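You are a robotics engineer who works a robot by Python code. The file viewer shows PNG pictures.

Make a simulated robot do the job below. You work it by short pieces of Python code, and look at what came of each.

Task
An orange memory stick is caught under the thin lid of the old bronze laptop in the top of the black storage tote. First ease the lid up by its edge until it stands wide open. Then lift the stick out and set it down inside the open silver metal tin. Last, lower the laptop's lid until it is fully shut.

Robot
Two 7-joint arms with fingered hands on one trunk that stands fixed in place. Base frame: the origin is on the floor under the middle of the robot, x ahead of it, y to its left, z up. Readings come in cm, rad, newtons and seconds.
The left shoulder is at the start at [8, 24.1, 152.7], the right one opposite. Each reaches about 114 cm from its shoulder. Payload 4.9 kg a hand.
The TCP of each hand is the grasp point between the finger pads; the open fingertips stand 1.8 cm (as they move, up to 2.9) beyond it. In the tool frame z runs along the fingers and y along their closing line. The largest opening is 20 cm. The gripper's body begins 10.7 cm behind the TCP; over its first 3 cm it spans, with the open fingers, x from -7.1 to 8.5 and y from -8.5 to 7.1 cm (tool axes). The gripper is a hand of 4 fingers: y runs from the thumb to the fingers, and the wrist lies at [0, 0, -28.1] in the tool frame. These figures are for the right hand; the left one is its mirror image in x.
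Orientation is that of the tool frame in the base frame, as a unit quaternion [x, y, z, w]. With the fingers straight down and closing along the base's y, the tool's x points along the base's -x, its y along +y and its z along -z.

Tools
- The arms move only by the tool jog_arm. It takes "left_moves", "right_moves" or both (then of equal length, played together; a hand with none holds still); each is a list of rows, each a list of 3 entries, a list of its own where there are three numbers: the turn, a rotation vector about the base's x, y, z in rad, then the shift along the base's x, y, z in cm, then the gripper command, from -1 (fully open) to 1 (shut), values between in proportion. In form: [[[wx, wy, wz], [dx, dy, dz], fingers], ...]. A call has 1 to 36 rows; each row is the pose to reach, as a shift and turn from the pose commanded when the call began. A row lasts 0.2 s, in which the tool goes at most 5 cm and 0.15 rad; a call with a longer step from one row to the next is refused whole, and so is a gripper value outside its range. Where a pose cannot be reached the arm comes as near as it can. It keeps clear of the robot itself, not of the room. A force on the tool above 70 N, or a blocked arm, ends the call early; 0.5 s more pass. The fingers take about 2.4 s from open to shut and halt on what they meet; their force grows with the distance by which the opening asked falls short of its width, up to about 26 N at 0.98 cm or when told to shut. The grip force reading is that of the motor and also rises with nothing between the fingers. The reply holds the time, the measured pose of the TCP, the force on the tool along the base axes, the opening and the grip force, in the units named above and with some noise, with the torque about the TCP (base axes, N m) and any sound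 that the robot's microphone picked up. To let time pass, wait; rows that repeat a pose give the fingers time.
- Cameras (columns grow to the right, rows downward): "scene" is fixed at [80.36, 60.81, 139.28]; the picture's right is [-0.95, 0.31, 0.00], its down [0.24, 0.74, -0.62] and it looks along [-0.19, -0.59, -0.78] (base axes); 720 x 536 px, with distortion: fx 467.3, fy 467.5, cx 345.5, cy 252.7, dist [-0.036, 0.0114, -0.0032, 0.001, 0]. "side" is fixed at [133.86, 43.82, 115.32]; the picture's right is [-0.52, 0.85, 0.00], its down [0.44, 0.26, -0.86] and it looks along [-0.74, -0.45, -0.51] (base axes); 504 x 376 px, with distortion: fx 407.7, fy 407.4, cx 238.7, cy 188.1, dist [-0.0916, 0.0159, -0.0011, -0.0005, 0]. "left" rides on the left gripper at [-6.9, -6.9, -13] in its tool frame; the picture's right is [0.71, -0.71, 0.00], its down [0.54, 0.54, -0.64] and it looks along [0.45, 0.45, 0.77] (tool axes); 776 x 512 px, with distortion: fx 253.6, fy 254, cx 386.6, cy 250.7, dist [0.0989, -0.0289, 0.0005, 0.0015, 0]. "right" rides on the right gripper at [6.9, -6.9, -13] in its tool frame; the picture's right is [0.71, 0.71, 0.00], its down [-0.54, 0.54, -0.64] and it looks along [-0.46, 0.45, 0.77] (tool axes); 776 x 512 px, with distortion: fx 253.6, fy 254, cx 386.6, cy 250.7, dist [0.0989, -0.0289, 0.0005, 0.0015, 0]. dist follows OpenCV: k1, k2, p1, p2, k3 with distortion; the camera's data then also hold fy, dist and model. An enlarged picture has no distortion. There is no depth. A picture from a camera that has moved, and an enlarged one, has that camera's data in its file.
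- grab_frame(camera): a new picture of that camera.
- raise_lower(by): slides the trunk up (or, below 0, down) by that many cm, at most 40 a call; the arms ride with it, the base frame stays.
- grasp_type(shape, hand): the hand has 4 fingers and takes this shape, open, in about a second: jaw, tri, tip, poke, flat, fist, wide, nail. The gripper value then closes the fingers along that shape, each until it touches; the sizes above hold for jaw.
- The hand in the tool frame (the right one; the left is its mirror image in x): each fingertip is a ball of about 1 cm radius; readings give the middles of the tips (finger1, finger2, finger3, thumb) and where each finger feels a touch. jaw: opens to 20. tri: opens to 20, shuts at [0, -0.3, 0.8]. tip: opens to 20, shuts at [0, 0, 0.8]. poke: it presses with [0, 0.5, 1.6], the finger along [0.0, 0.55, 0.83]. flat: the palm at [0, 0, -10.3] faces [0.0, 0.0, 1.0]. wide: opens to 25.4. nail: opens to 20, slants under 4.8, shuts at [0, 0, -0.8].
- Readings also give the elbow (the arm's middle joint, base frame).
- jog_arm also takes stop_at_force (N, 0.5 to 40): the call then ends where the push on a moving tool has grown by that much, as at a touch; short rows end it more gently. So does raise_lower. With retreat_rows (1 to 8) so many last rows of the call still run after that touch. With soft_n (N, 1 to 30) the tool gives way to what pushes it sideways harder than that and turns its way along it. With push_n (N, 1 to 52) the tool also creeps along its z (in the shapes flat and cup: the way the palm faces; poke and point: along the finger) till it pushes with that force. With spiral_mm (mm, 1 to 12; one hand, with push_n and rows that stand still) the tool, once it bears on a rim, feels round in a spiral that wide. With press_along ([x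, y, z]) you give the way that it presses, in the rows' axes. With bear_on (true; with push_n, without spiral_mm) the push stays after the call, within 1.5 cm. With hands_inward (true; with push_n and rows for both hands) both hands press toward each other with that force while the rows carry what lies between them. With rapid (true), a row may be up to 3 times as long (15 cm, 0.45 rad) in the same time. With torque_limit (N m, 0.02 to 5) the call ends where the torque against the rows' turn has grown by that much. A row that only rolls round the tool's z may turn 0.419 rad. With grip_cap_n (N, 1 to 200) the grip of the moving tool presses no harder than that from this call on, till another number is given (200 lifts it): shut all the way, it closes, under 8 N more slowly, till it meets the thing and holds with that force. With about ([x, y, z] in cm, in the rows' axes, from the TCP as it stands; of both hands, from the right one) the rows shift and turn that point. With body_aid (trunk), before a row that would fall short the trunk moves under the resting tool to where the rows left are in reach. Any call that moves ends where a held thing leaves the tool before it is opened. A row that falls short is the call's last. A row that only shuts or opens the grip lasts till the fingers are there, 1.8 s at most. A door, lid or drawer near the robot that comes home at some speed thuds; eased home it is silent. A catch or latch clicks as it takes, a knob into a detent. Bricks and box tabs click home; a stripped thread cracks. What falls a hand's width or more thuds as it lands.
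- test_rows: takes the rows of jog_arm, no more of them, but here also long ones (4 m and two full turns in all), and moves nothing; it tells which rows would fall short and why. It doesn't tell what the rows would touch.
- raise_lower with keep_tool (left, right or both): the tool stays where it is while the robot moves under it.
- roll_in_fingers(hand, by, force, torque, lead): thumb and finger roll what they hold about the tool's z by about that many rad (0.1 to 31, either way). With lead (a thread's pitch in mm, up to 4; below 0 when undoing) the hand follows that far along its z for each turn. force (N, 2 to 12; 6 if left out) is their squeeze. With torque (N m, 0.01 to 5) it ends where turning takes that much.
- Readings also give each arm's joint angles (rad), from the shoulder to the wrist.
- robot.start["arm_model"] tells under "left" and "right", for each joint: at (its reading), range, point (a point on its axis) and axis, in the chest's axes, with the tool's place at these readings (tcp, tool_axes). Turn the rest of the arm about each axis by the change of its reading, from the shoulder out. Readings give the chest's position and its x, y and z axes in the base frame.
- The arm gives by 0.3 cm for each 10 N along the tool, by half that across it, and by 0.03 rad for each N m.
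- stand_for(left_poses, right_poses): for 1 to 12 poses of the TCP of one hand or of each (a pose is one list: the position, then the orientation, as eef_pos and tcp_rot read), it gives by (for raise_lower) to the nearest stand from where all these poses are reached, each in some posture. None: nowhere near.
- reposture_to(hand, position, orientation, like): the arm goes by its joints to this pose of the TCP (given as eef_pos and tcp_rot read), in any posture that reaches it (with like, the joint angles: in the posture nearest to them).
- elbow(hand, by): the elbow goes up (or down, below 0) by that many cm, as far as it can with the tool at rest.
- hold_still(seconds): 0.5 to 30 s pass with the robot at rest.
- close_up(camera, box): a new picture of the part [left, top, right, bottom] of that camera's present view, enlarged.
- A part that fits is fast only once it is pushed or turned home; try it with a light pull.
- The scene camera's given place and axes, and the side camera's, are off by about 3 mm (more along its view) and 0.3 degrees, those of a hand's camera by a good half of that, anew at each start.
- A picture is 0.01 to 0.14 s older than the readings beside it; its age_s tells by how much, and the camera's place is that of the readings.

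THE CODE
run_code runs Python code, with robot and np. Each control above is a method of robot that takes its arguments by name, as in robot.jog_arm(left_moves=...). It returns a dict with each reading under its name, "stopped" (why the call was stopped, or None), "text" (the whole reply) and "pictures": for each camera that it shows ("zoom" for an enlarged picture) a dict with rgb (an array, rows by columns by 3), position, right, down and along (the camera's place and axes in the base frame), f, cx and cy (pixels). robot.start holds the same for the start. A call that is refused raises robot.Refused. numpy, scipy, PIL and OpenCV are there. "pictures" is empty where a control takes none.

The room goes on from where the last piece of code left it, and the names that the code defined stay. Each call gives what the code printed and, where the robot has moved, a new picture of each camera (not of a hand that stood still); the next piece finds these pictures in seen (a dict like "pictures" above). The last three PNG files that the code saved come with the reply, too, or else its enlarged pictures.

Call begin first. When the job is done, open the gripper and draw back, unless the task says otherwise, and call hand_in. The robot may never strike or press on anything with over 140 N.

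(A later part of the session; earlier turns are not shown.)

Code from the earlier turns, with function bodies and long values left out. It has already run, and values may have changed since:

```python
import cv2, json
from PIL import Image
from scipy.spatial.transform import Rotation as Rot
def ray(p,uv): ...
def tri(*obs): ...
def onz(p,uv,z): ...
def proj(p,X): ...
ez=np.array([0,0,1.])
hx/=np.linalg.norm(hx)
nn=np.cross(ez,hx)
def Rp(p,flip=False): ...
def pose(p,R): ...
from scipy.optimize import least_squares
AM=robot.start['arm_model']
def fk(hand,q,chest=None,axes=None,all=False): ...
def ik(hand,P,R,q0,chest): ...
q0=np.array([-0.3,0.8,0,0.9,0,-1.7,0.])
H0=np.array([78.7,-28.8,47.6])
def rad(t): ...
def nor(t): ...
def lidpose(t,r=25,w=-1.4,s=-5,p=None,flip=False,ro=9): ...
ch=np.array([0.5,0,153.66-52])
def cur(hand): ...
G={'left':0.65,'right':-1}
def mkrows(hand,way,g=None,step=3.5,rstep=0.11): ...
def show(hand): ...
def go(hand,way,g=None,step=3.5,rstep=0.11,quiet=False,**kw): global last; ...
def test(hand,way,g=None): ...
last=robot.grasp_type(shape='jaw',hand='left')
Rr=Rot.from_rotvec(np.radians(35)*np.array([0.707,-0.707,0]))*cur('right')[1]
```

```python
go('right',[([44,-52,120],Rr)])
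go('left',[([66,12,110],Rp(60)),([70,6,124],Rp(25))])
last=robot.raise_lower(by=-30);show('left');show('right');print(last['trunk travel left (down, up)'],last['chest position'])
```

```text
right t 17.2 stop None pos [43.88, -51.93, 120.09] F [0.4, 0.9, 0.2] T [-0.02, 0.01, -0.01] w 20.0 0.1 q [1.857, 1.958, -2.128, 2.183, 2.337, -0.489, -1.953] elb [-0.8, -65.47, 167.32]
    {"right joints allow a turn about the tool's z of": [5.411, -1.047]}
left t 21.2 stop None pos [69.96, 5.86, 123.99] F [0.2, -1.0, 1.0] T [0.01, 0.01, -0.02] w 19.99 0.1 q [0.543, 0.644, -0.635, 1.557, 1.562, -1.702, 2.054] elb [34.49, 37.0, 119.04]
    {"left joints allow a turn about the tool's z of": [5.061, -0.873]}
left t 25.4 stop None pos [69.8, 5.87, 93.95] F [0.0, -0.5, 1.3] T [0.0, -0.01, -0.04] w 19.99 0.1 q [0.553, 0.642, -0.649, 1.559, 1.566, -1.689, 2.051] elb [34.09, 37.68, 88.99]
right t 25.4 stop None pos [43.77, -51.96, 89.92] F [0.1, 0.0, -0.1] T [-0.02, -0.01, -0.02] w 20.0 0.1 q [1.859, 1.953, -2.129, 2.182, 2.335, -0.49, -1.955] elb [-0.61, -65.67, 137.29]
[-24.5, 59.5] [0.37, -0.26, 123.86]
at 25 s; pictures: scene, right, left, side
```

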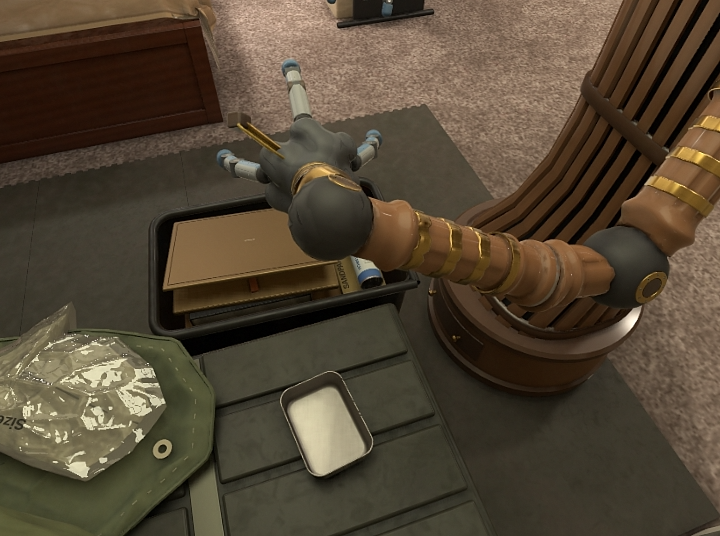

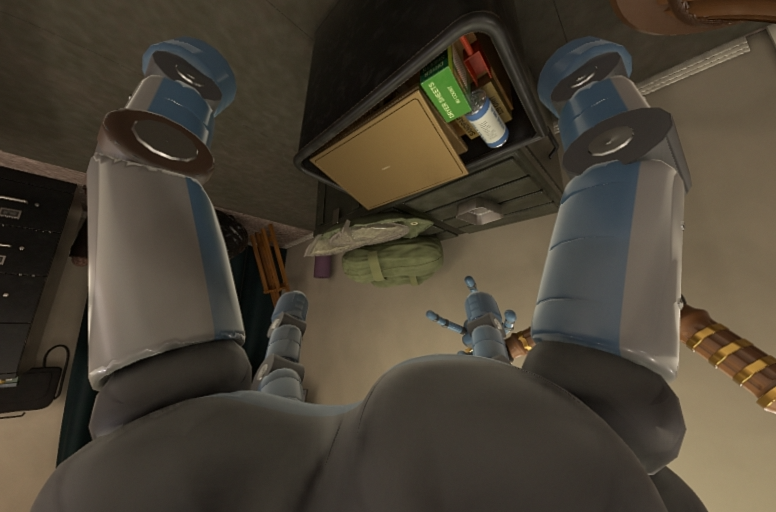

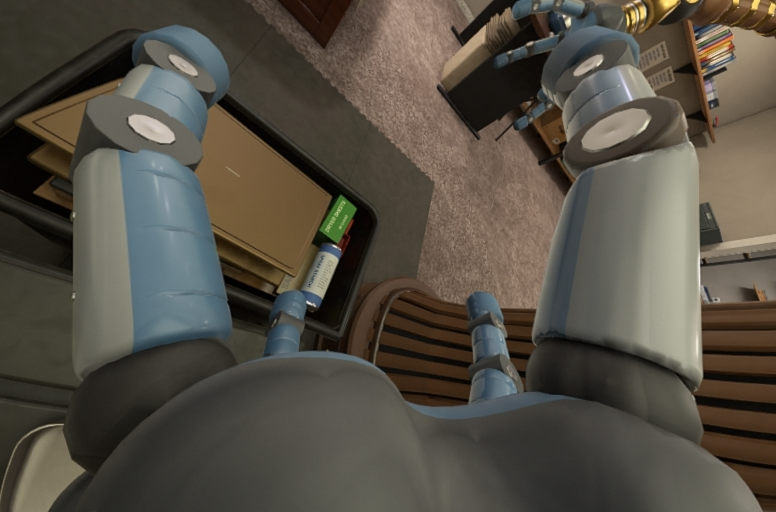

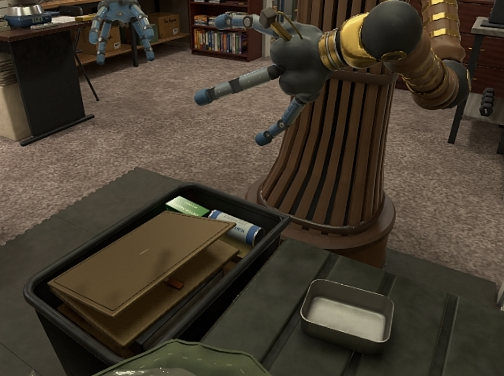

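```python
last=robot.raise_lower(by=-21);show('left');show('right');print(last['trunk travel left (down, up)'],last['chest position'])
last=robot.jog_arm(left_moves=[[[0,0,0],[0,0,0],-0.6]]*2);G['left']=-0.6
show('left');print(last['left_fingertips'])
def tips(hand):
    P,R=cur(hand);return P+R.apply(np.array(last[hand+'_fingertips']))
def zoom(cam,box): return robot.close_up(camera=cam,box=[int(x) for x in box])['pictures']['zoom']
def mark(p,pts,name,rad_cm=None):
    im=np.ascontiguousarray(p['rgb']).copy()
    for X in pts:
        u=proj(p,X)[0];d=(np.array(X)-p['position'])@p['along']
        c=(int(round(u[0]*16)),int(round(u[1]*16)))
        if rad_cm: cv2.circle(im,c,int(16*rad_cm*p['f']/d),(255,255,0),1,cv2.LINE_AA,4)
        cv2.circle(im,c,24,(255,0,0),-1,cv2.LINE_AA,4)
    Image.fromarray(im).save(name)
T=tips('left');print(T)
a=zoom('side',[160,60,330,230]);mark(a,T,'a.png',1.0)
b=zoom('scene',[200,130,400,330]);mark(b,T,'b.png',1.0)
c=zoom('right',[290,140,520,330]);mark(c,T,'c.png',1.0)
```

```text
left t 28.6 stop None pos [69.79, 5.93, 73.03] F [-0.2, -0.6, 0.1] T [0.03, 0.0, -0.01] w 19.99 0.0 q [0.555, 0.648, -0.656, 1.559, 1.569, -1.686, 2.054] elb [34.39, 37.8, 68.18]
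right t 28.6 stop None pos [43.86, -51.88, 68.93] F [1.6, -0.3, 0.5] T [-0.04, 0.01, 0.0] w 20.0 0.1 q [1.857, 1.955, -2.126, 2.18, 2.337, -0.492, -1.953] elb [-0.6, -65.64, 116.67]
[-3.5, 80.5] [0.24, -0.16, 102.61]
left t 30.2 stop None pos [69.79, 5.93, 72.99] F [0.2, 0.7, -0.3] T [-0.01, 0.0, 0.04] w 15.83 0.2 q [0.555, 0.648, -0.656, 1.557, 1.569, -1.686, 2.053] elb [34.39, 37.8, 68.18]
    {'left_mean force': [-0.01, -0.02, -0.09], 'right_mean force': [0.18, -0.1, 0.0], "left joints allow a turn about the tool's z of": [5.061, -0.873]}
[[-9.0, 0.0, 0.71], [-0.04, 9.0, 0.76], [8.9, 0.03, 0.83], [-0.04, -8.92, 0.75]]
[[78.67  4.34 72.68]
 [70.14  9.02 64.51]
 [60.86  6.13 72.63]
 [69.37  1.51 80.76]]
at 30 s; pictures: scene, right, left, side, a.png, b.png, c.png
```

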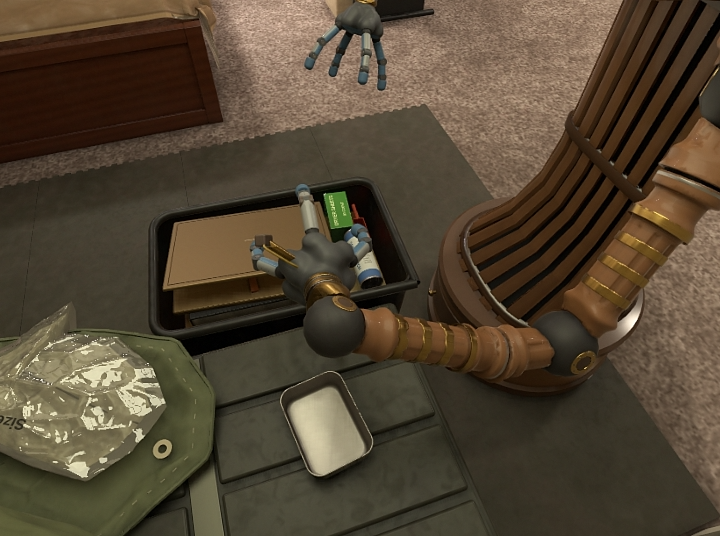

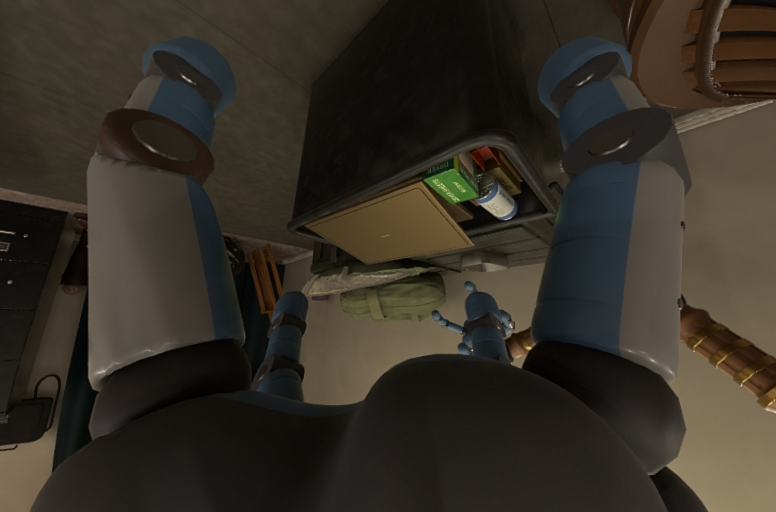

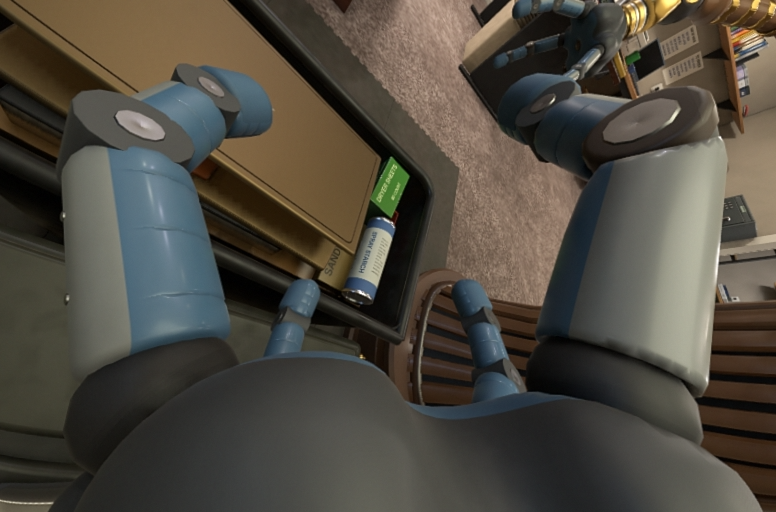

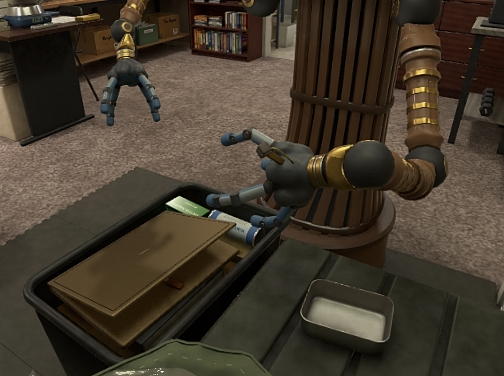

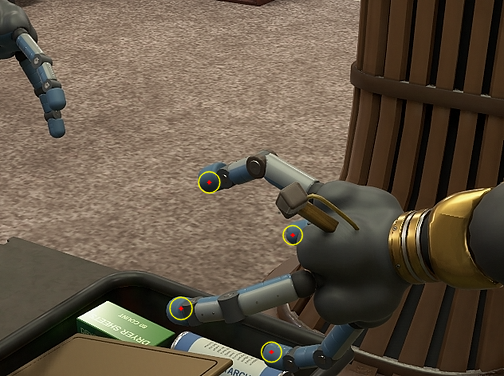

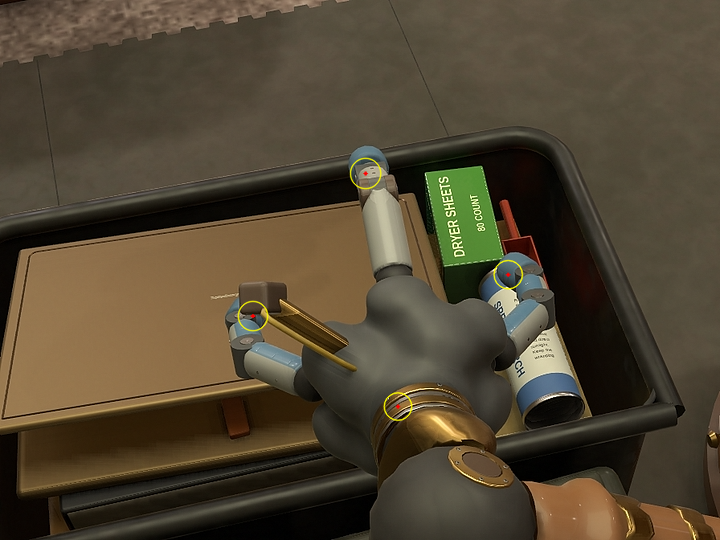

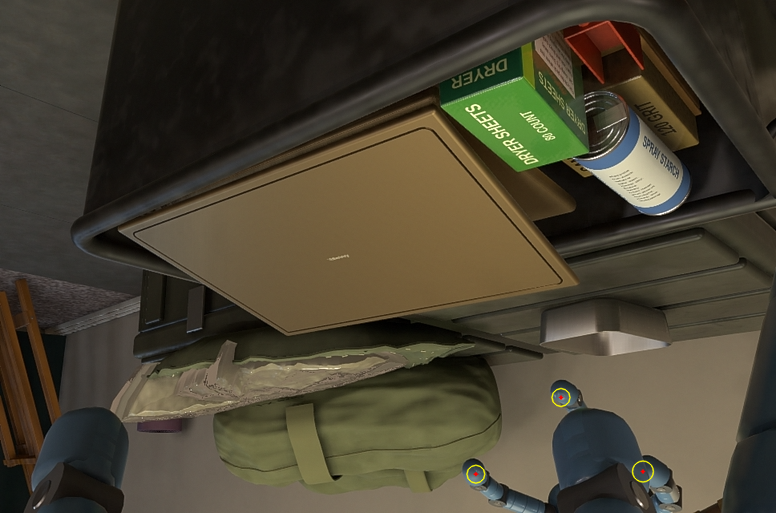

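```python
R1=c
L1=zoom('left',[170,100,440,350])
pts=[[62.16,-0.8,54.84],[59.48,-26.67,48.08],[62.35,0.3,46.89],[81.86,-3.23,48.29],[44.9,6.32,49.49]]
mark(L1,pts,'a.png')
print(proj(L1,pts))
go('left',[([76,9,66],Rp(25))])
L2=zoom('left',[200,30,520,330]);mark(L2,pts,'b.png');print(proj(L2,pts))
```

```text
[[486.02 317.09]
 [539.99 121.23]
 [423.44 349.59]
 [178.29 159.54]
 [588.39 492.28]]
left t 31.3 stop None pos [76.02, 9.12, 66.08] F [-0.7, -0.2, 0.2] T [-0.01, 0.02, 0.04] w 15.87 0.1 q [0.492, 0.738, -0.632, 1.203, 1.573, -1.674, 1.792] elb [38.2, 37.46, 70.88]
    {"left joints allow a turn about the tool's z of": [4.712, -1.222]}
[[497.74 363.23]
 [502.44 200.92]
 [428.91 393.3 ]
 [247.65 226.71]
 [560.38 515.35]]
at 31 s; pictures: scene, left, side, a.png, b.png
```

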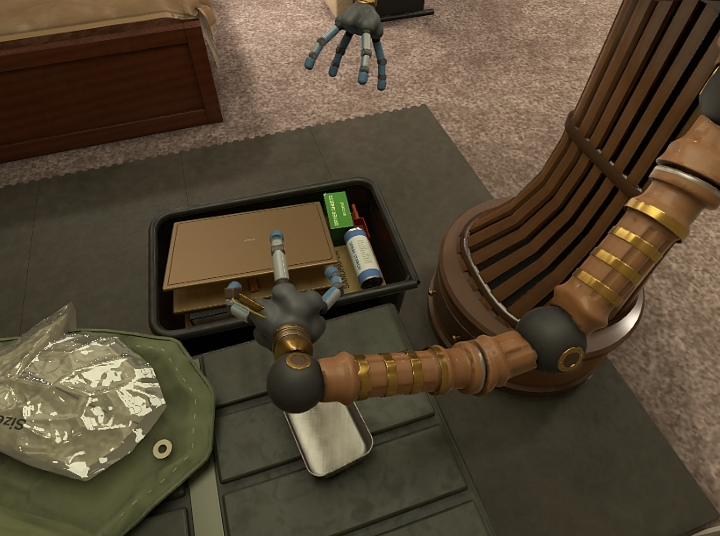

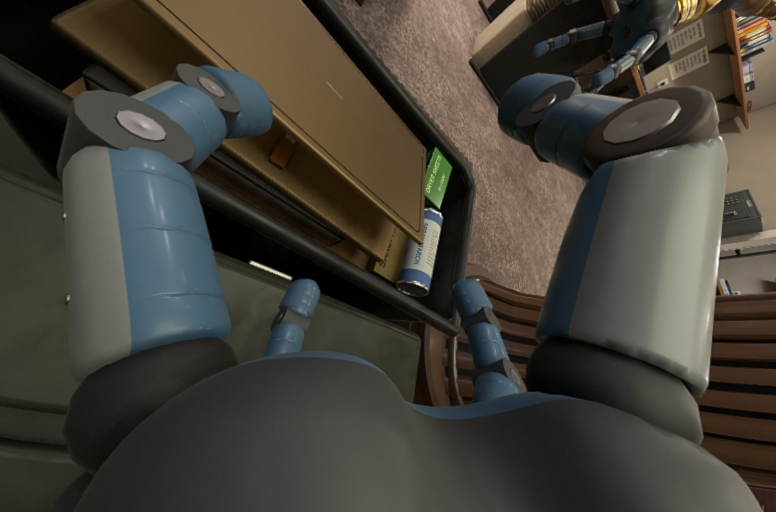

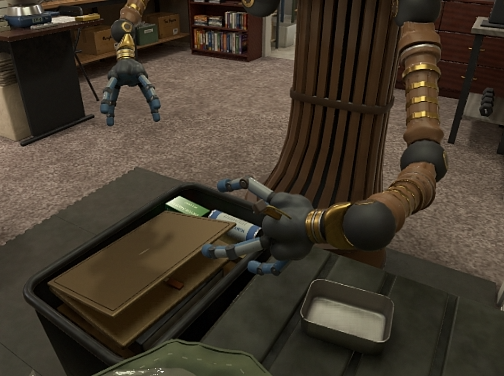

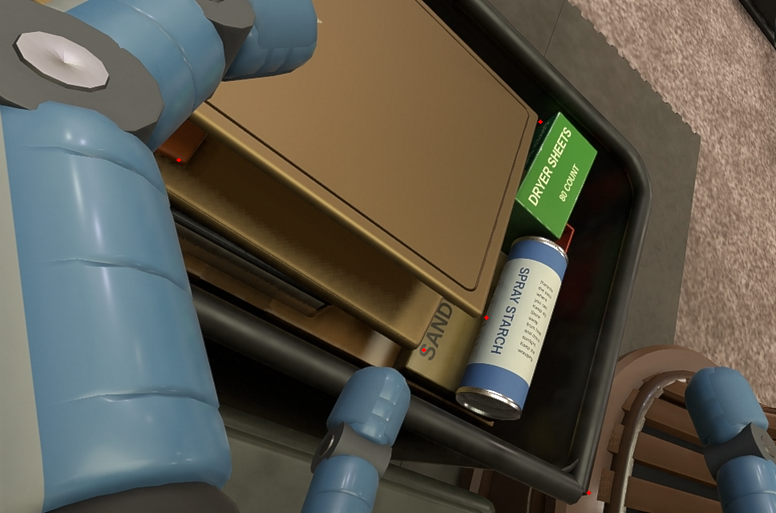

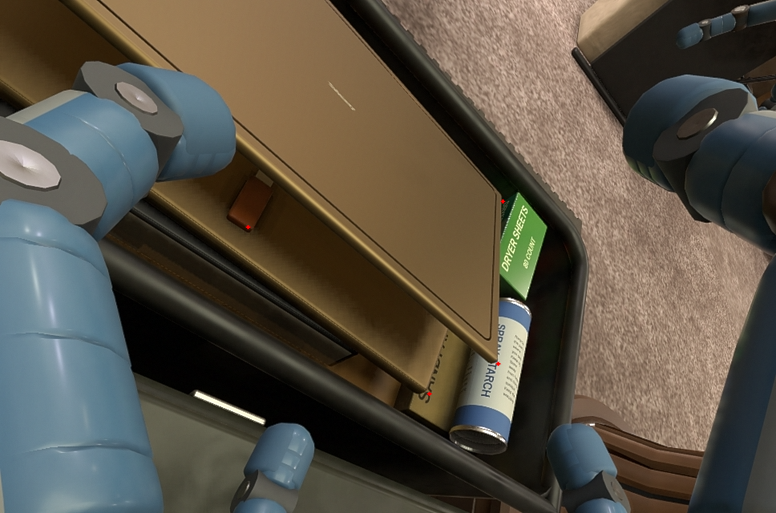

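```python
go('left',[lidpose(15,r=33,w=-1.5,p=30)],step=2.5)
go('left',[lidpose(15,r=29,w=-2.4,p=30),lidpose(15,r=25,w=-2.4,p=30)],step=1.0,stop_at_force=3)
T=tips('left');print(T)
a=zoom('side',[130,220,290,340]);mark(a,T[1:2],'a.png',1.0)
b=zoom('left',[200,180,440,380]);mark(b,T[1:2],'b.png',1.0)
c=zoom('right',[380,200,520,320]);mark(c,T[1:2],'c.png',1.0)
```

```text
left t 32.6 stop None pos [76.73, -0.04, 62.82] F [0.1, 0.3, -0.3] T [0.05, 0.01, 0.0] w 15.87 0.1 q [0.384, 0.735, -0.695, 1.211, 1.477, -1.532, 1.84] elb [38.95, 33.62, 70.56]
    {"left joints allow a turn about the tool's z of": [4.712, -1.047]}
left t 36.4 stop None pos [75.98, -7.43, 59.69] F [-0.2, -0.6, 0.2] T [-0.02, 0.01, 0.03] w 15.87 0.0 q [0.272, 0.716, -0.695, 1.168, 1.445, -1.433, 1.848] elb [38.96, 29.79, 70.1]
    {"left joints allow a turn about the tool's z of": [4.712, -1.047]}
[[ 84.86  -9.01  59.31]
 [ 76.41  -3.59  51.53]
 [ 66.98  -7.28  59.26]
 [ 75.49 -12.54  67.02]]
at 36 s; pictures: scene, left, side, a.png, b.png, c.png
```

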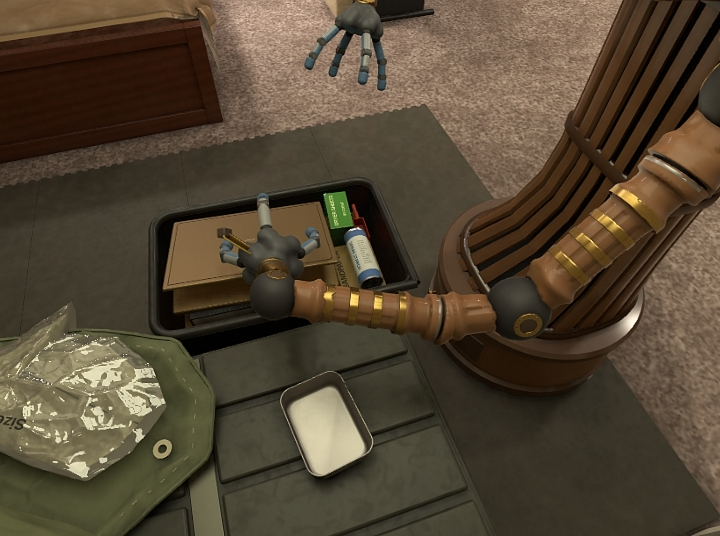

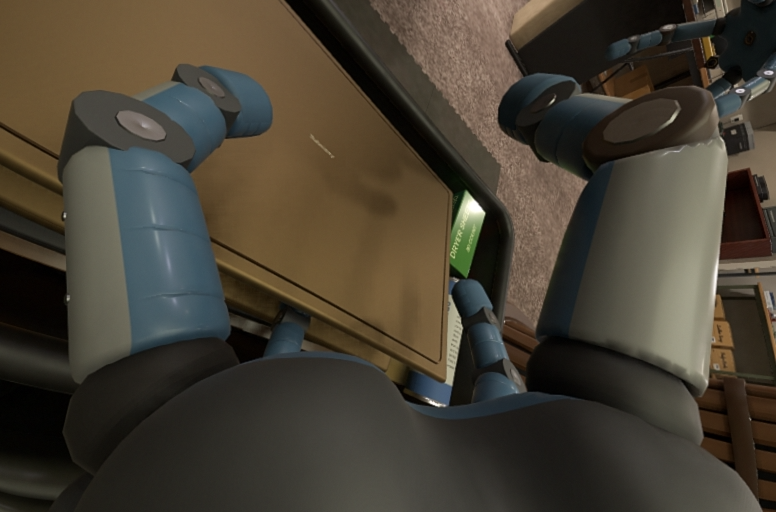

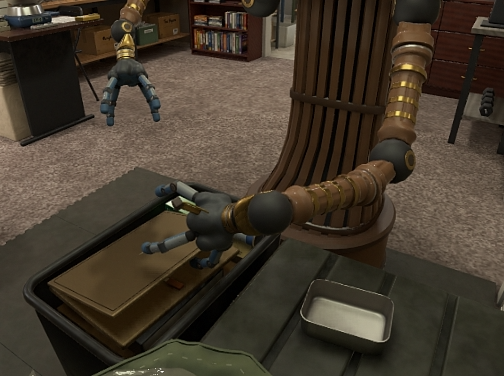

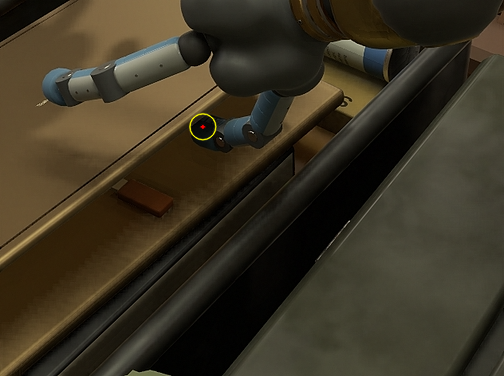

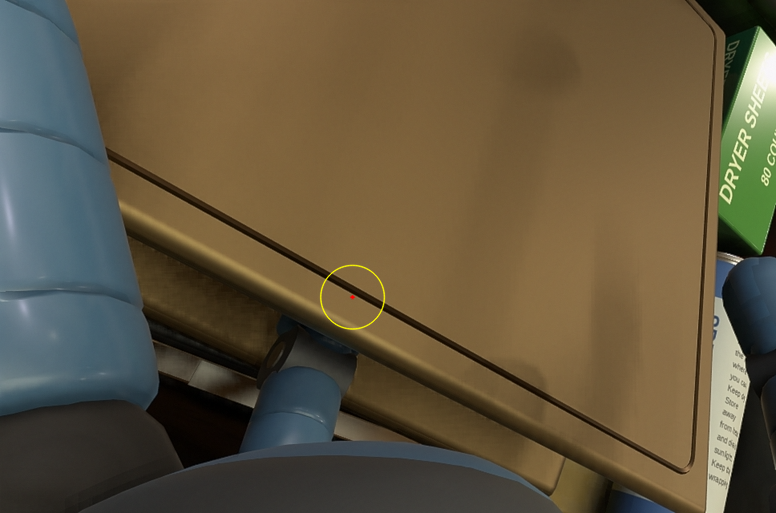

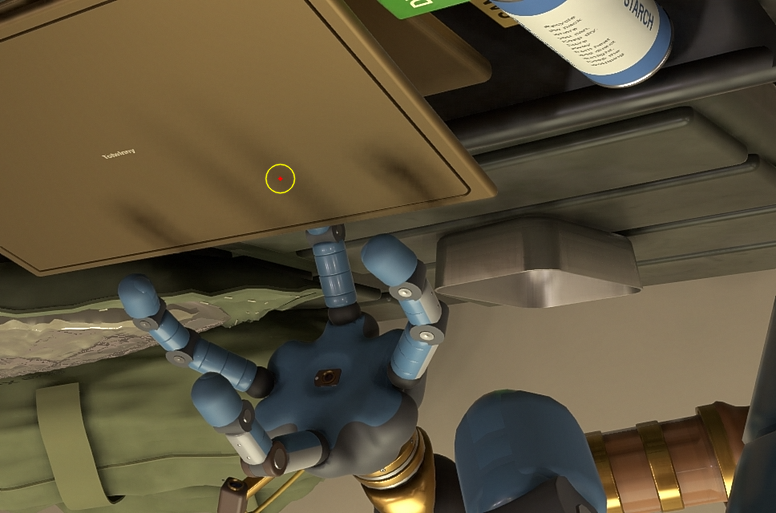

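```python
def pp(t): return 30+(t-15)*0.18
go('left',[lidpose(t,r=25,w=-2.0,p=pp(t)) for t in range(16,26,2)],step=1.0,stop_at_force=14)
print(last['text'])
if not last['stopped']:
    go('left',[lidpose(t,r=25,w=-1.7,p=pp(t)) for t in range(26,37,2)],step=1.0,stop_at_force=12)
T=tips('left');print(T,last['left_fingertips'])
a=zoom('side',[20,150,300,376])
b=zoom('right',[290,140,520,330])
```

```text
left t 38.7 stop None pos [75.93, -8.71, 64.02] F [0.0, 3.1, -6.0] T [-0.05, -0.03, 0.0] w 16.14 0.0 q [0.278, 0.747, -0.719, 1.25, 1.442, -1.44, 1.953] elb [39.89, 30.42, 70.93]
    {'left_touch': [None, [-0.01, 8.48, 0.72], None, None], "left joints allow a turn about the tool's z of": [4.887, -1.047]}
time_s: 38.7
left_eef_pos: [75.93, -8.71, 64.02]
left_tcp_rot: [0.047, 0.87, -0.489, -0.026]
left_wrist_force: [0.0, 3.1, -6.0]
left_torque: [-0.05, -0.03, 0.0]
left_grip_width: 16.14
left_gripper_force: 0.0
left_shape: jaw
left_fingertips: [[-9.0, 0.0, 0.71], [0.02, 9.21, 0.82], [8.96, -0.02, 0.94], [-0.04, -8.92, 0.75]]
left_touch: [-, [-0.01, 8.48, 0.72], -, -]
left_joint angles: [0.278, 0.747, -0.719, 1.25, 1.442, -1.44, 1.953]
left_elbow: [39.89, 30.42, 70.93]
right_eef_pos: [43.87, -51.87, 68.89]
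right_tcp_rot: [0.0, 0.954, 0.212, 0.211]
right_wrist_force: [0.4, 0.1, 0.4]
right_torque: [-0.01, 0.01, 0.01]
right_grip_width: 20.0
right_gripper_force: 0.0
right_shape: jaw
right_fingertips: [[10.83, 0.04, 0.73], [0.06, 10.88, 0.81], [-10.89, 0.02, 0.78], [0.03, -10.99, 0.78]]
right_joint angles: [1.859, 1.957, -2.124, 2.182, 2.337, -0.492, -1.953]
right_elbow: [-0.77, -65.64, 116.57]
left joints allow a turn about the tool's z of: [4.887, -1.047]
trunk travel left (down, up): [-3.5, 80.5]
chest position: [0.3, -0.24, 102.66]
chest axes: [[1.0, 0.0001, -0.0039], [-0.0001, 1.0, 0.002], [0.0039, -0.002, 1.0]]
left t 41.3 stop None pos [75.8, -11.51, 68.78] F [-1.0, 2.1, -6.8] T [-0.09, 0.05, 0.04] w 15.99 0.1 q [0.236, 0.805, -0.721, 1.311, 1.408, -1.459, 2.086] elb [41.81, 29.79, 73.14]
    {'left_touch': [None, [-0.03, 8.24, 0.78], None, None], "left joints allow a turn about the tool's z of": [5.061, -0.873]}
[[ 84.68 -13.09  68.36]
 [ 76.24  -7.23  61.  ]
 [ 66.81 -11.31  68.29]
 [ 75.24 -17.08  75.76]] [[-9.0, 0.0, 0.71], [0.01, 8.86, 0.77], [8.96, -0.02, 0.94], [-0.04, -8.92, 0.75]]
at 41 s; pictures: scene, left, side, 088_zoom.png, 089_zoom.png
```

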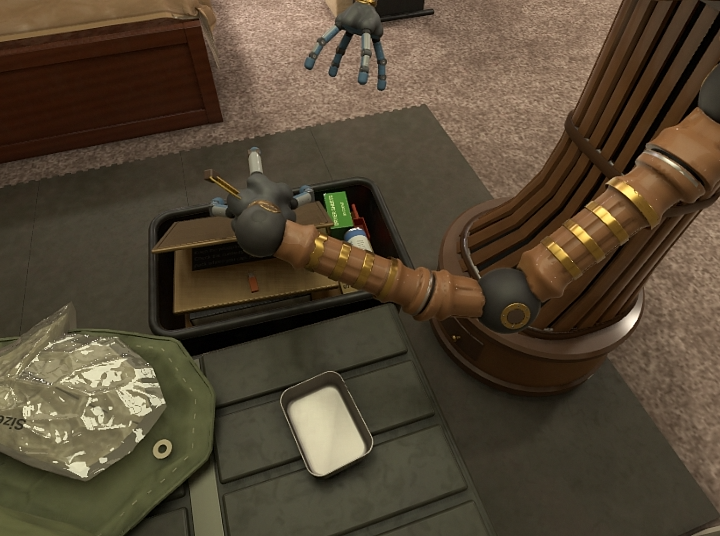

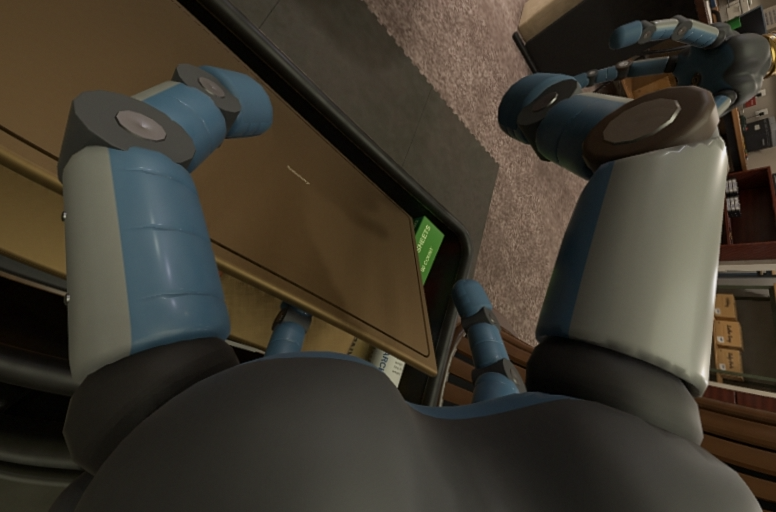

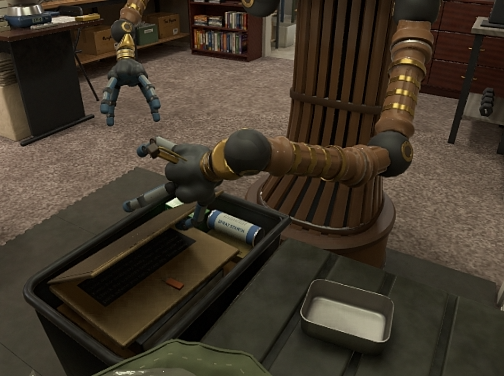

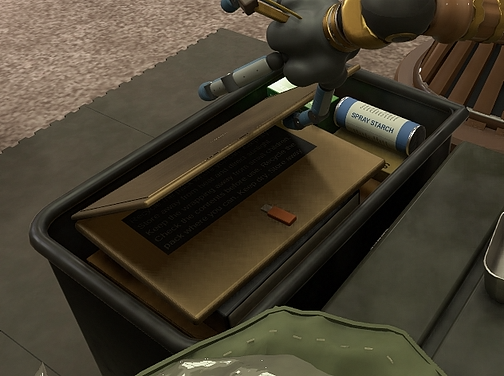

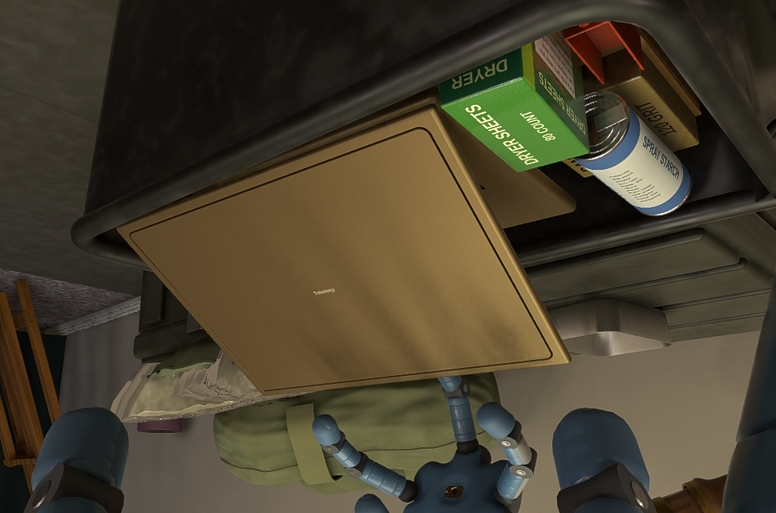

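```python
def pp(t): return 34+(t-36)*0.22
go('left',[lidpose(t,r=25,w=-1.7,p=pp(t)) for t in range(38,57,2)],step=1.0,stop_at_force=8)
if not last['stopped']:
    go('left',[lidpose(t,r=25,w=-1.7,p=pp(t)) for t in range(58,77,2)],step=1.0,stop_at_force=8)
T=tips('left');print(T,last['left_fingertips'])
a=zoom('side',[0,110,300,376])
b=zoom('scene',[120,90,430,360])
```

```text
left t 45.4 stop None pos [74.66, -17.85, 75.02] F [1.5, 3.1, -5.3] T [-0.01, -0.05, -0.08] w 15.9 0.1 q [0.147, 0.916, -0.75, 1.356, 1.363, -1.456, 2.271] elb [45.32, 26.88, 76.76]
    {'left_touch': [None, [0.01, 8.14, 1.02], None, None], "left joints allow a turn about the tool's z of": [5.236, -0.698]}
left t 49.5 stop None pos [74.03, -25.91, 78.78] F [-0.2, 4.2, -3.9] T [0.05, 0.03, 0.02] w 15.91 0.1 q [0.002, 1.04, -0.77, 1.269, 1.321, -1.431, 2.402] elb [47.84, 21.35, 81.44]
    {'left_touch': [None, [-0.01, 8.31, 1.21], None, None], "left joints allow a turn about the tool's z of": [5.411, -0.524]}
[[ 82.92 -27.36  78.23]
 [ 74.53 -20.48  71.75]
 [ 65.04 -25.68  78.22]
 [ 73.43 -32.49  84.82]] [[-9.0, 0.0, 0.71], [0.01, 8.86, 0.77], [8.96, -0.02, 0.94], [-0.04, -8.92, 0.75]]
at 50 s; pictures: scene, left, side, 093_zoom.png, 094_zoom.png
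```

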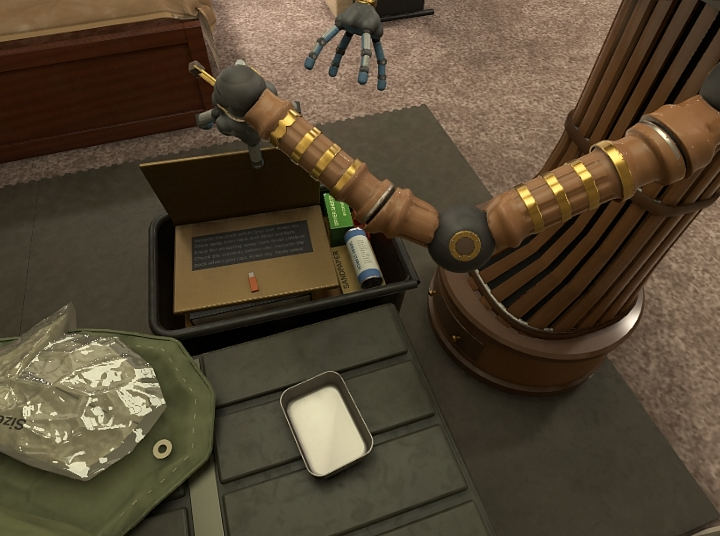

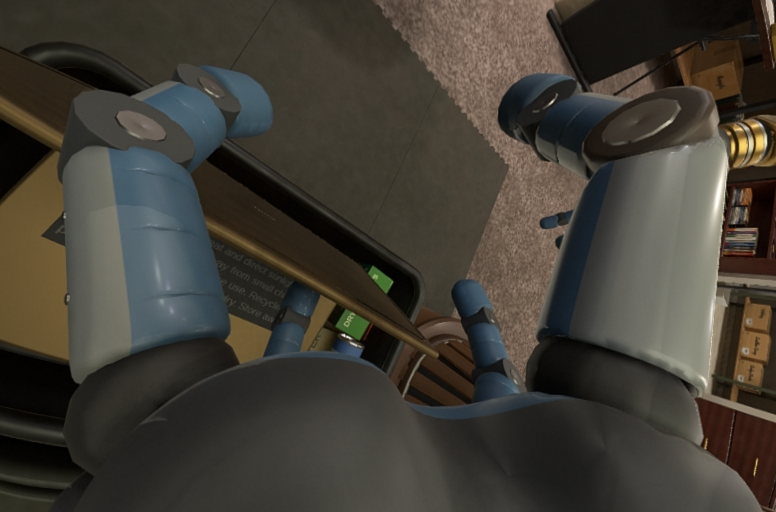

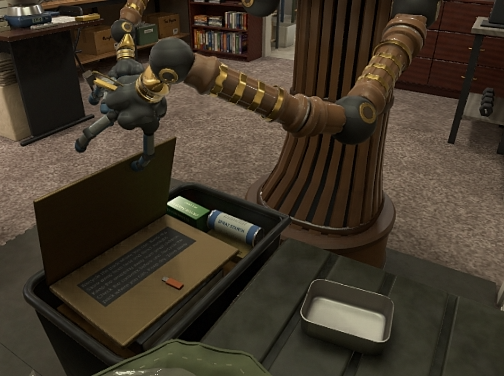

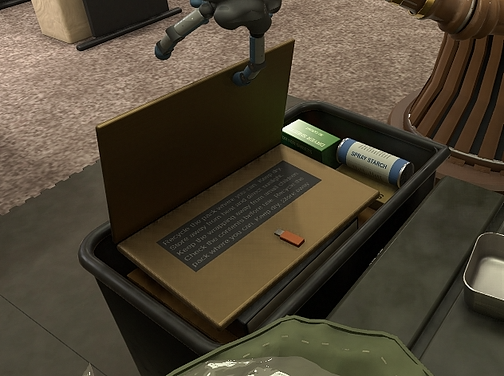

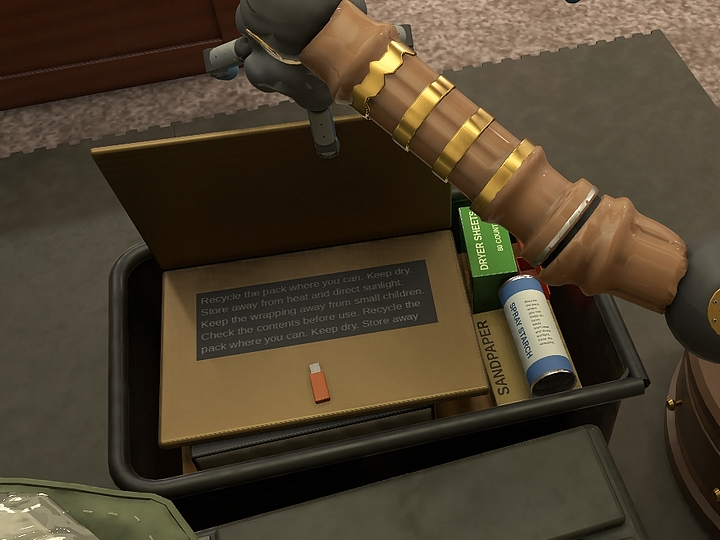

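```python
print(tri((a,(97,126)),(b,(92,151))))
def pp(t): return 42.8+(t-76)*0.1
test('left',[lidpose(t,r=25,w=-1.7,p=pp(t)) for t in range(78,121,3)])
for t0,t1 in ((78,91),(92,101),(102,111)):
    go('left',[lidpose(t,r=25,w=-1.7,p=pp(t)) for t in np.arange(t0,t1,1.0)],step=1.0,stop_at_force=4)
    if last['stopped']:break
T=tips('left');print(T,last['left_fingertips'])
a=zoom('side',[0,110,300,376])
b=zoom('scene',[120,70,430,360])
```

```text
(array([ 98.5 , -24.33,  73.7 ]), array([0.15, 0.15]))
every row is in reach
left fingertips at the last pose, as now bent (base frame): [[80.8, -47.0, 76.3], [72.6, -39.5, 70.2], [62.9, -44.9, 76.2], [71.1, -52.5, 82.3]]
left t 52.9 stop None pos [73.23, -32.34, 79.5] F [0.5, 3.8, -1.2] T [0.23, -0.03, 0.03] w 16.02 0.0 q [-0.112, 1.115, -0.789, 1.162, 1.304, -1.388, 2.428] elb [48.48, 16.71, 84.69]
    {'left_touch': [None, [-0.02, 8.48, 1.37], None, None], "left joints allow a turn about the tool's z of": [5.411, -0.524]}
left t 55.3 stop None pos [72.88, -36.64, 79.65] F [-0.8, 3.4, -1.2] T [0.23, -0.05, 0.0] w 15.97 0.1 q [-0.195, 1.148, -0.78, 1.075, 1.283, -1.349, 2.431] elb [48.74, 12.95, 86.22]
    {'left_touch': [None, [-0.09, 8.39, 1.41], None, None], "left joints allow a turn about the tool's z of": [5.411, -0.524]}
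left t 57.8 stop None pos [72.36, -41.15, 78.32] F [1.4, 1.9, 1.2] T [0.31, -0.09, -0.03] w 15.96 0.1 q [-0.29, 1.187, -0.778, 0.951, 1.26, -1.307, 2.416] elb [47.96, 9.23, 87.64]
    {'left_touch': [None, [0.03, 8.58, 1.43], None, None], "left joints allow a turn about the tool's z of": [5.411, -0.524]}
[[ 81.26 -42.58  77.84]
 [ 73.03 -35.32  71.54]
 [ 63.38 -40.88  77.63]
 [ 71.66 -48.06  83.96]] [[-9.0, 0.0, 0.71], [-0.04, 8.93, 0.82], [8.96, -0.02, 0.94], [-0.04, -8.92, 0.75]]
at 58 s; pictures: scene, left, side, 100_zoom.png, 101_zoom.png
```

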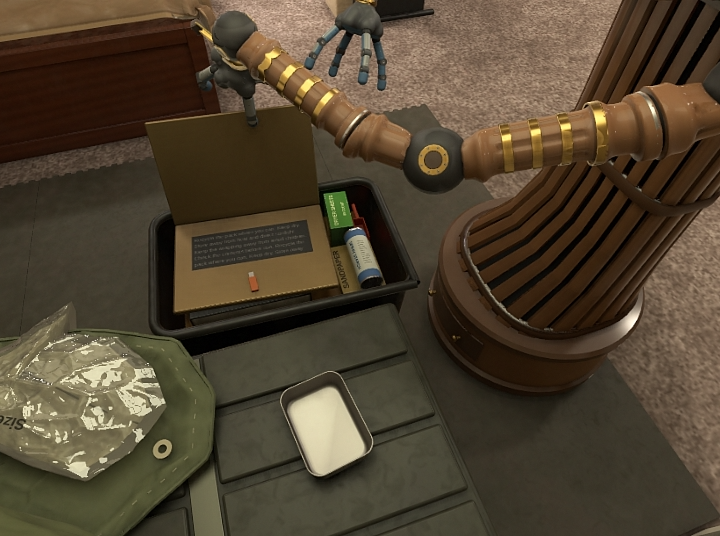

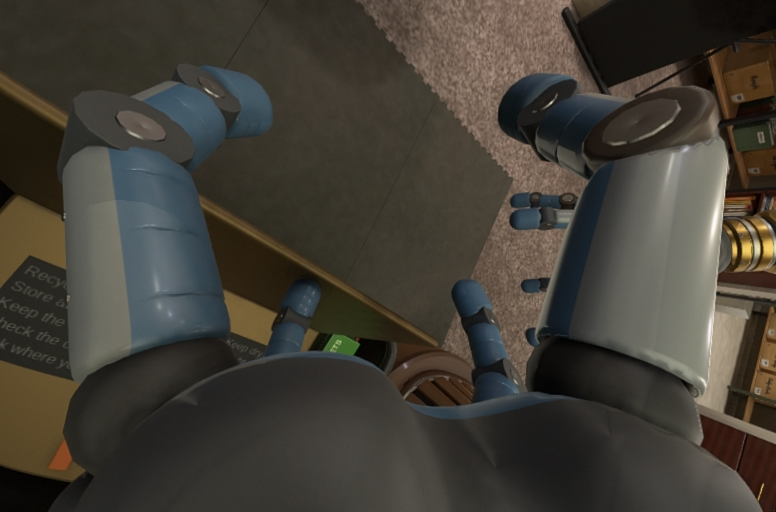

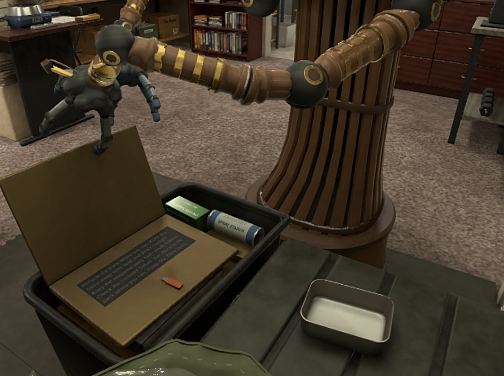

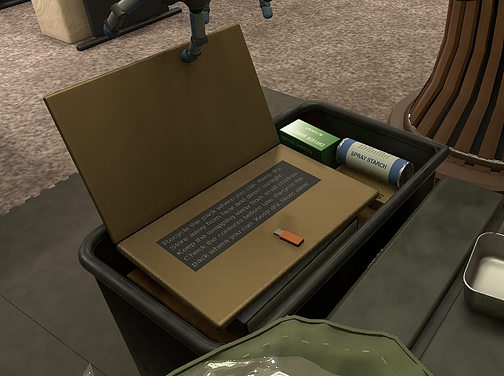

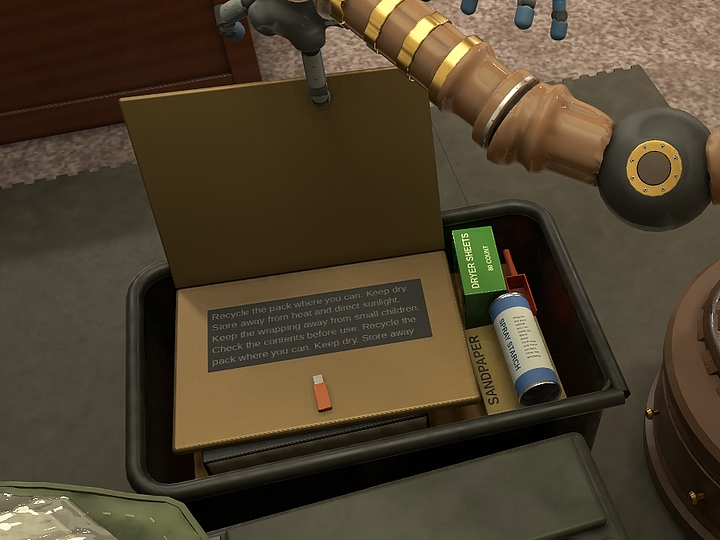

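```python
print(tri((a,(44,98)),(b,(121,99))),tri((a,(239,26)),(b,(425,66))))
go('left',[lidpose(t,r=25,w=-1.7,p=pp(t)) for t in np.arange(110.5,120.1,0.5)],step=1.0,stop_at_force=3)
T=tips('left');d=T[1]-H0;tt=np.degrees(np.arctan2(d[2],d@nn))+3.9;print(T,tt)
P,R=cur('left')
go('left',[(P-3*nor(tt)+0.5*rad(tt),R)],step=1.0)
a=zoom('side',[0,110,300,376])
b=zoom('scene',[120,70,430,360])
```

```text
(array([ 96.79, -40.63,  72.7 ]), array([0.23, 0.23])) (array([ 58.28, -35.9 ,  72.48]), array([0.28, 0.28]))
left t 62.4 stop None pos [72.0, -45.29, 76.86] F [0.2, 0.5, 1.1] T [-0.01, 0.02, 0.03] w 15.89 0.1 q [-0.389, 1.246, -0.796, 0.768, 1.29, -1.251, 2.358] elb [46.91, 4.89, 89.98]
    {"left joints allow a turn about the tool's z of": [5.236, -0.698]}
[[ 80.89 -46.79  76.32]
 [ 72.61 -39.26  70.09]
 [ 63.02 -44.93  76.21]
 [ 71.26 -52.29  82.4 ]] 120.07715597303664
left t 63.7 stop None pos [72.11, -42.89, 78.63] F [-0.2, -0.2, -0.5] T [0.0, -0.03, 0.0] w 15.89 0.1 q [-0.332, 1.229, -0.792, 0.874, 1.281, -1.297, 2.403] elb [47.85, 7.25, 89.56]
    {"left joints allow a turn about the tool's z of": [5.411, -0.524]}
at 64 s; pictures: scene, left, side, 105_zoom.png, 106_zoom.png
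```

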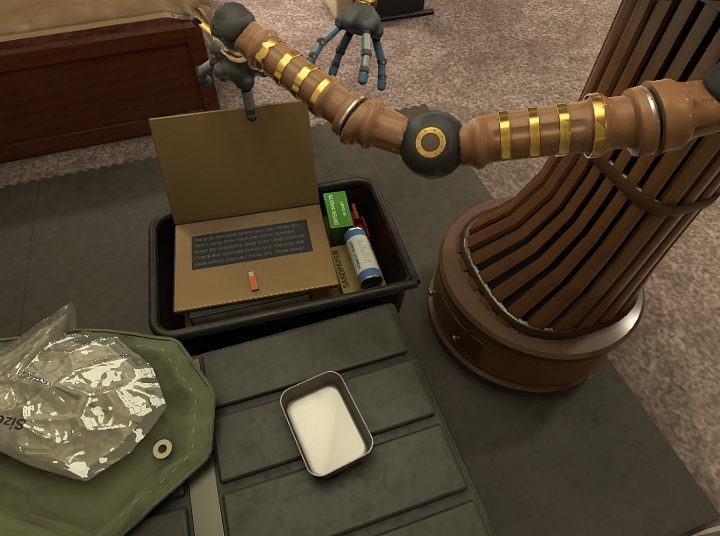

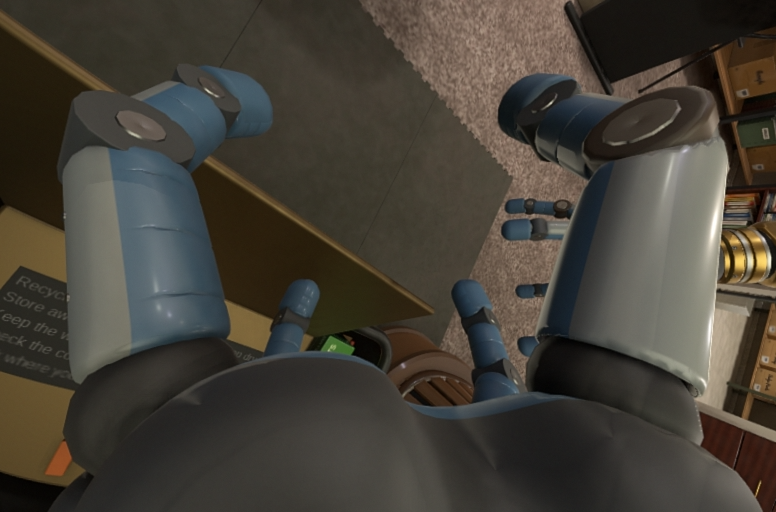

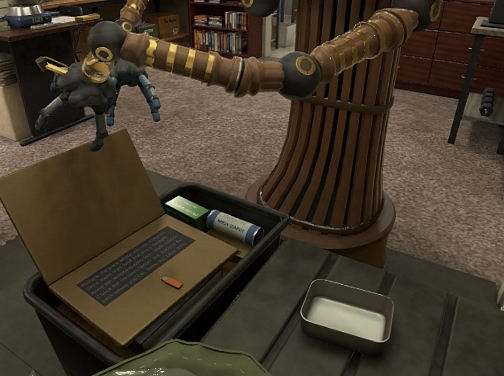

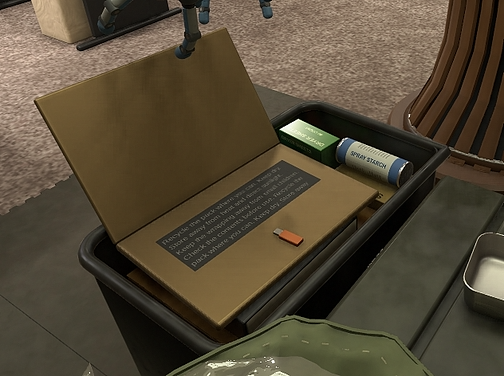

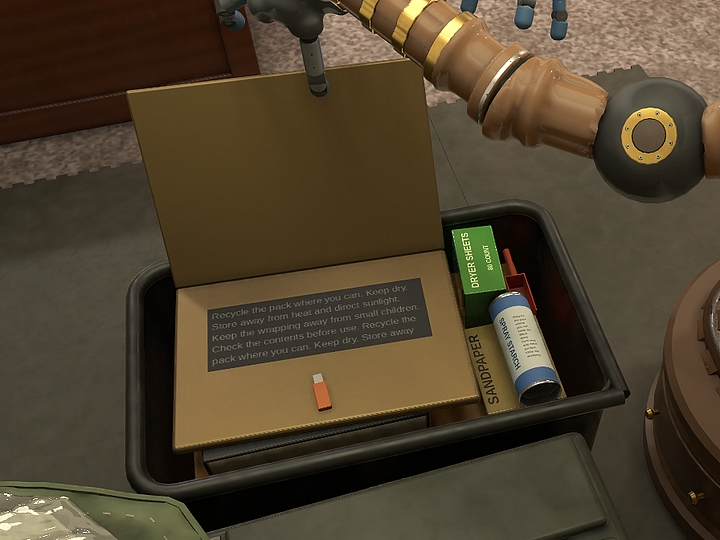

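```python
print(tri((a,(34,99)),(b,(128,92))),tri((a,(227,29)),(b,(421,58))))
def Rg(tx=0,ty=0,yaw=0):
    return Rot.from_rotvec([0,-np.radians(ty),0])*Rot.from_rotvec([-np.radians(tx),0,0])*Rot.from_rotvec([0,0,np.radians(yaw-90)])*Rp(90)
print(Rg(5,4).as_matrix())
way=[([73,-15,79],Rp(50)),([76,-4,70],Rg(10,10))]
test('left',way)
go('left',way)
last=robot.grasp_type(shape='tip',hand='left');G['left']=-1;print(last['left_fingertips'])
```

```text
(array([ 96.35, -44.94,  70.89]), array([0.08, 0.08])) (array([ 57.76, -40.18,  70.8 ]), array([0.37, 0.37]))
[[ 0.11  0.99  0.07]
 [ 0.99 -0.11 -0.09]
 [-0.08  0.08 -0.99]]
every row is in reach
left fingertips at the last pose, as now bent (base frame): [[74.9, -13.0, 70.8], [84.9, -5.1, 71.1], [77.4, 4.6, 68.0], [67.3, -3.2, 67.7]]
left t 69.6 stop None pos [76.05, -4.06, 70.05] F [-0.2, -0.6, 0.3] T [-0.02, -0.02, 0.0] w 15.89 0.1 q [0.339, 1.178, -1.23, 1.55, 1.084, -1.637, 0.942] elb [48.52, 34.13, 85.94]
    {"left joints allow a turn about the tool's z of": [4.014, -2.443]}
[[-14.21, 0.09, -1.01], [0.05, 10.97, 0.78], [14.43, 0.03, -1.04], [-0.07, -10.74, 0.83]]
at 71 s; pictures: scene, left, side
```

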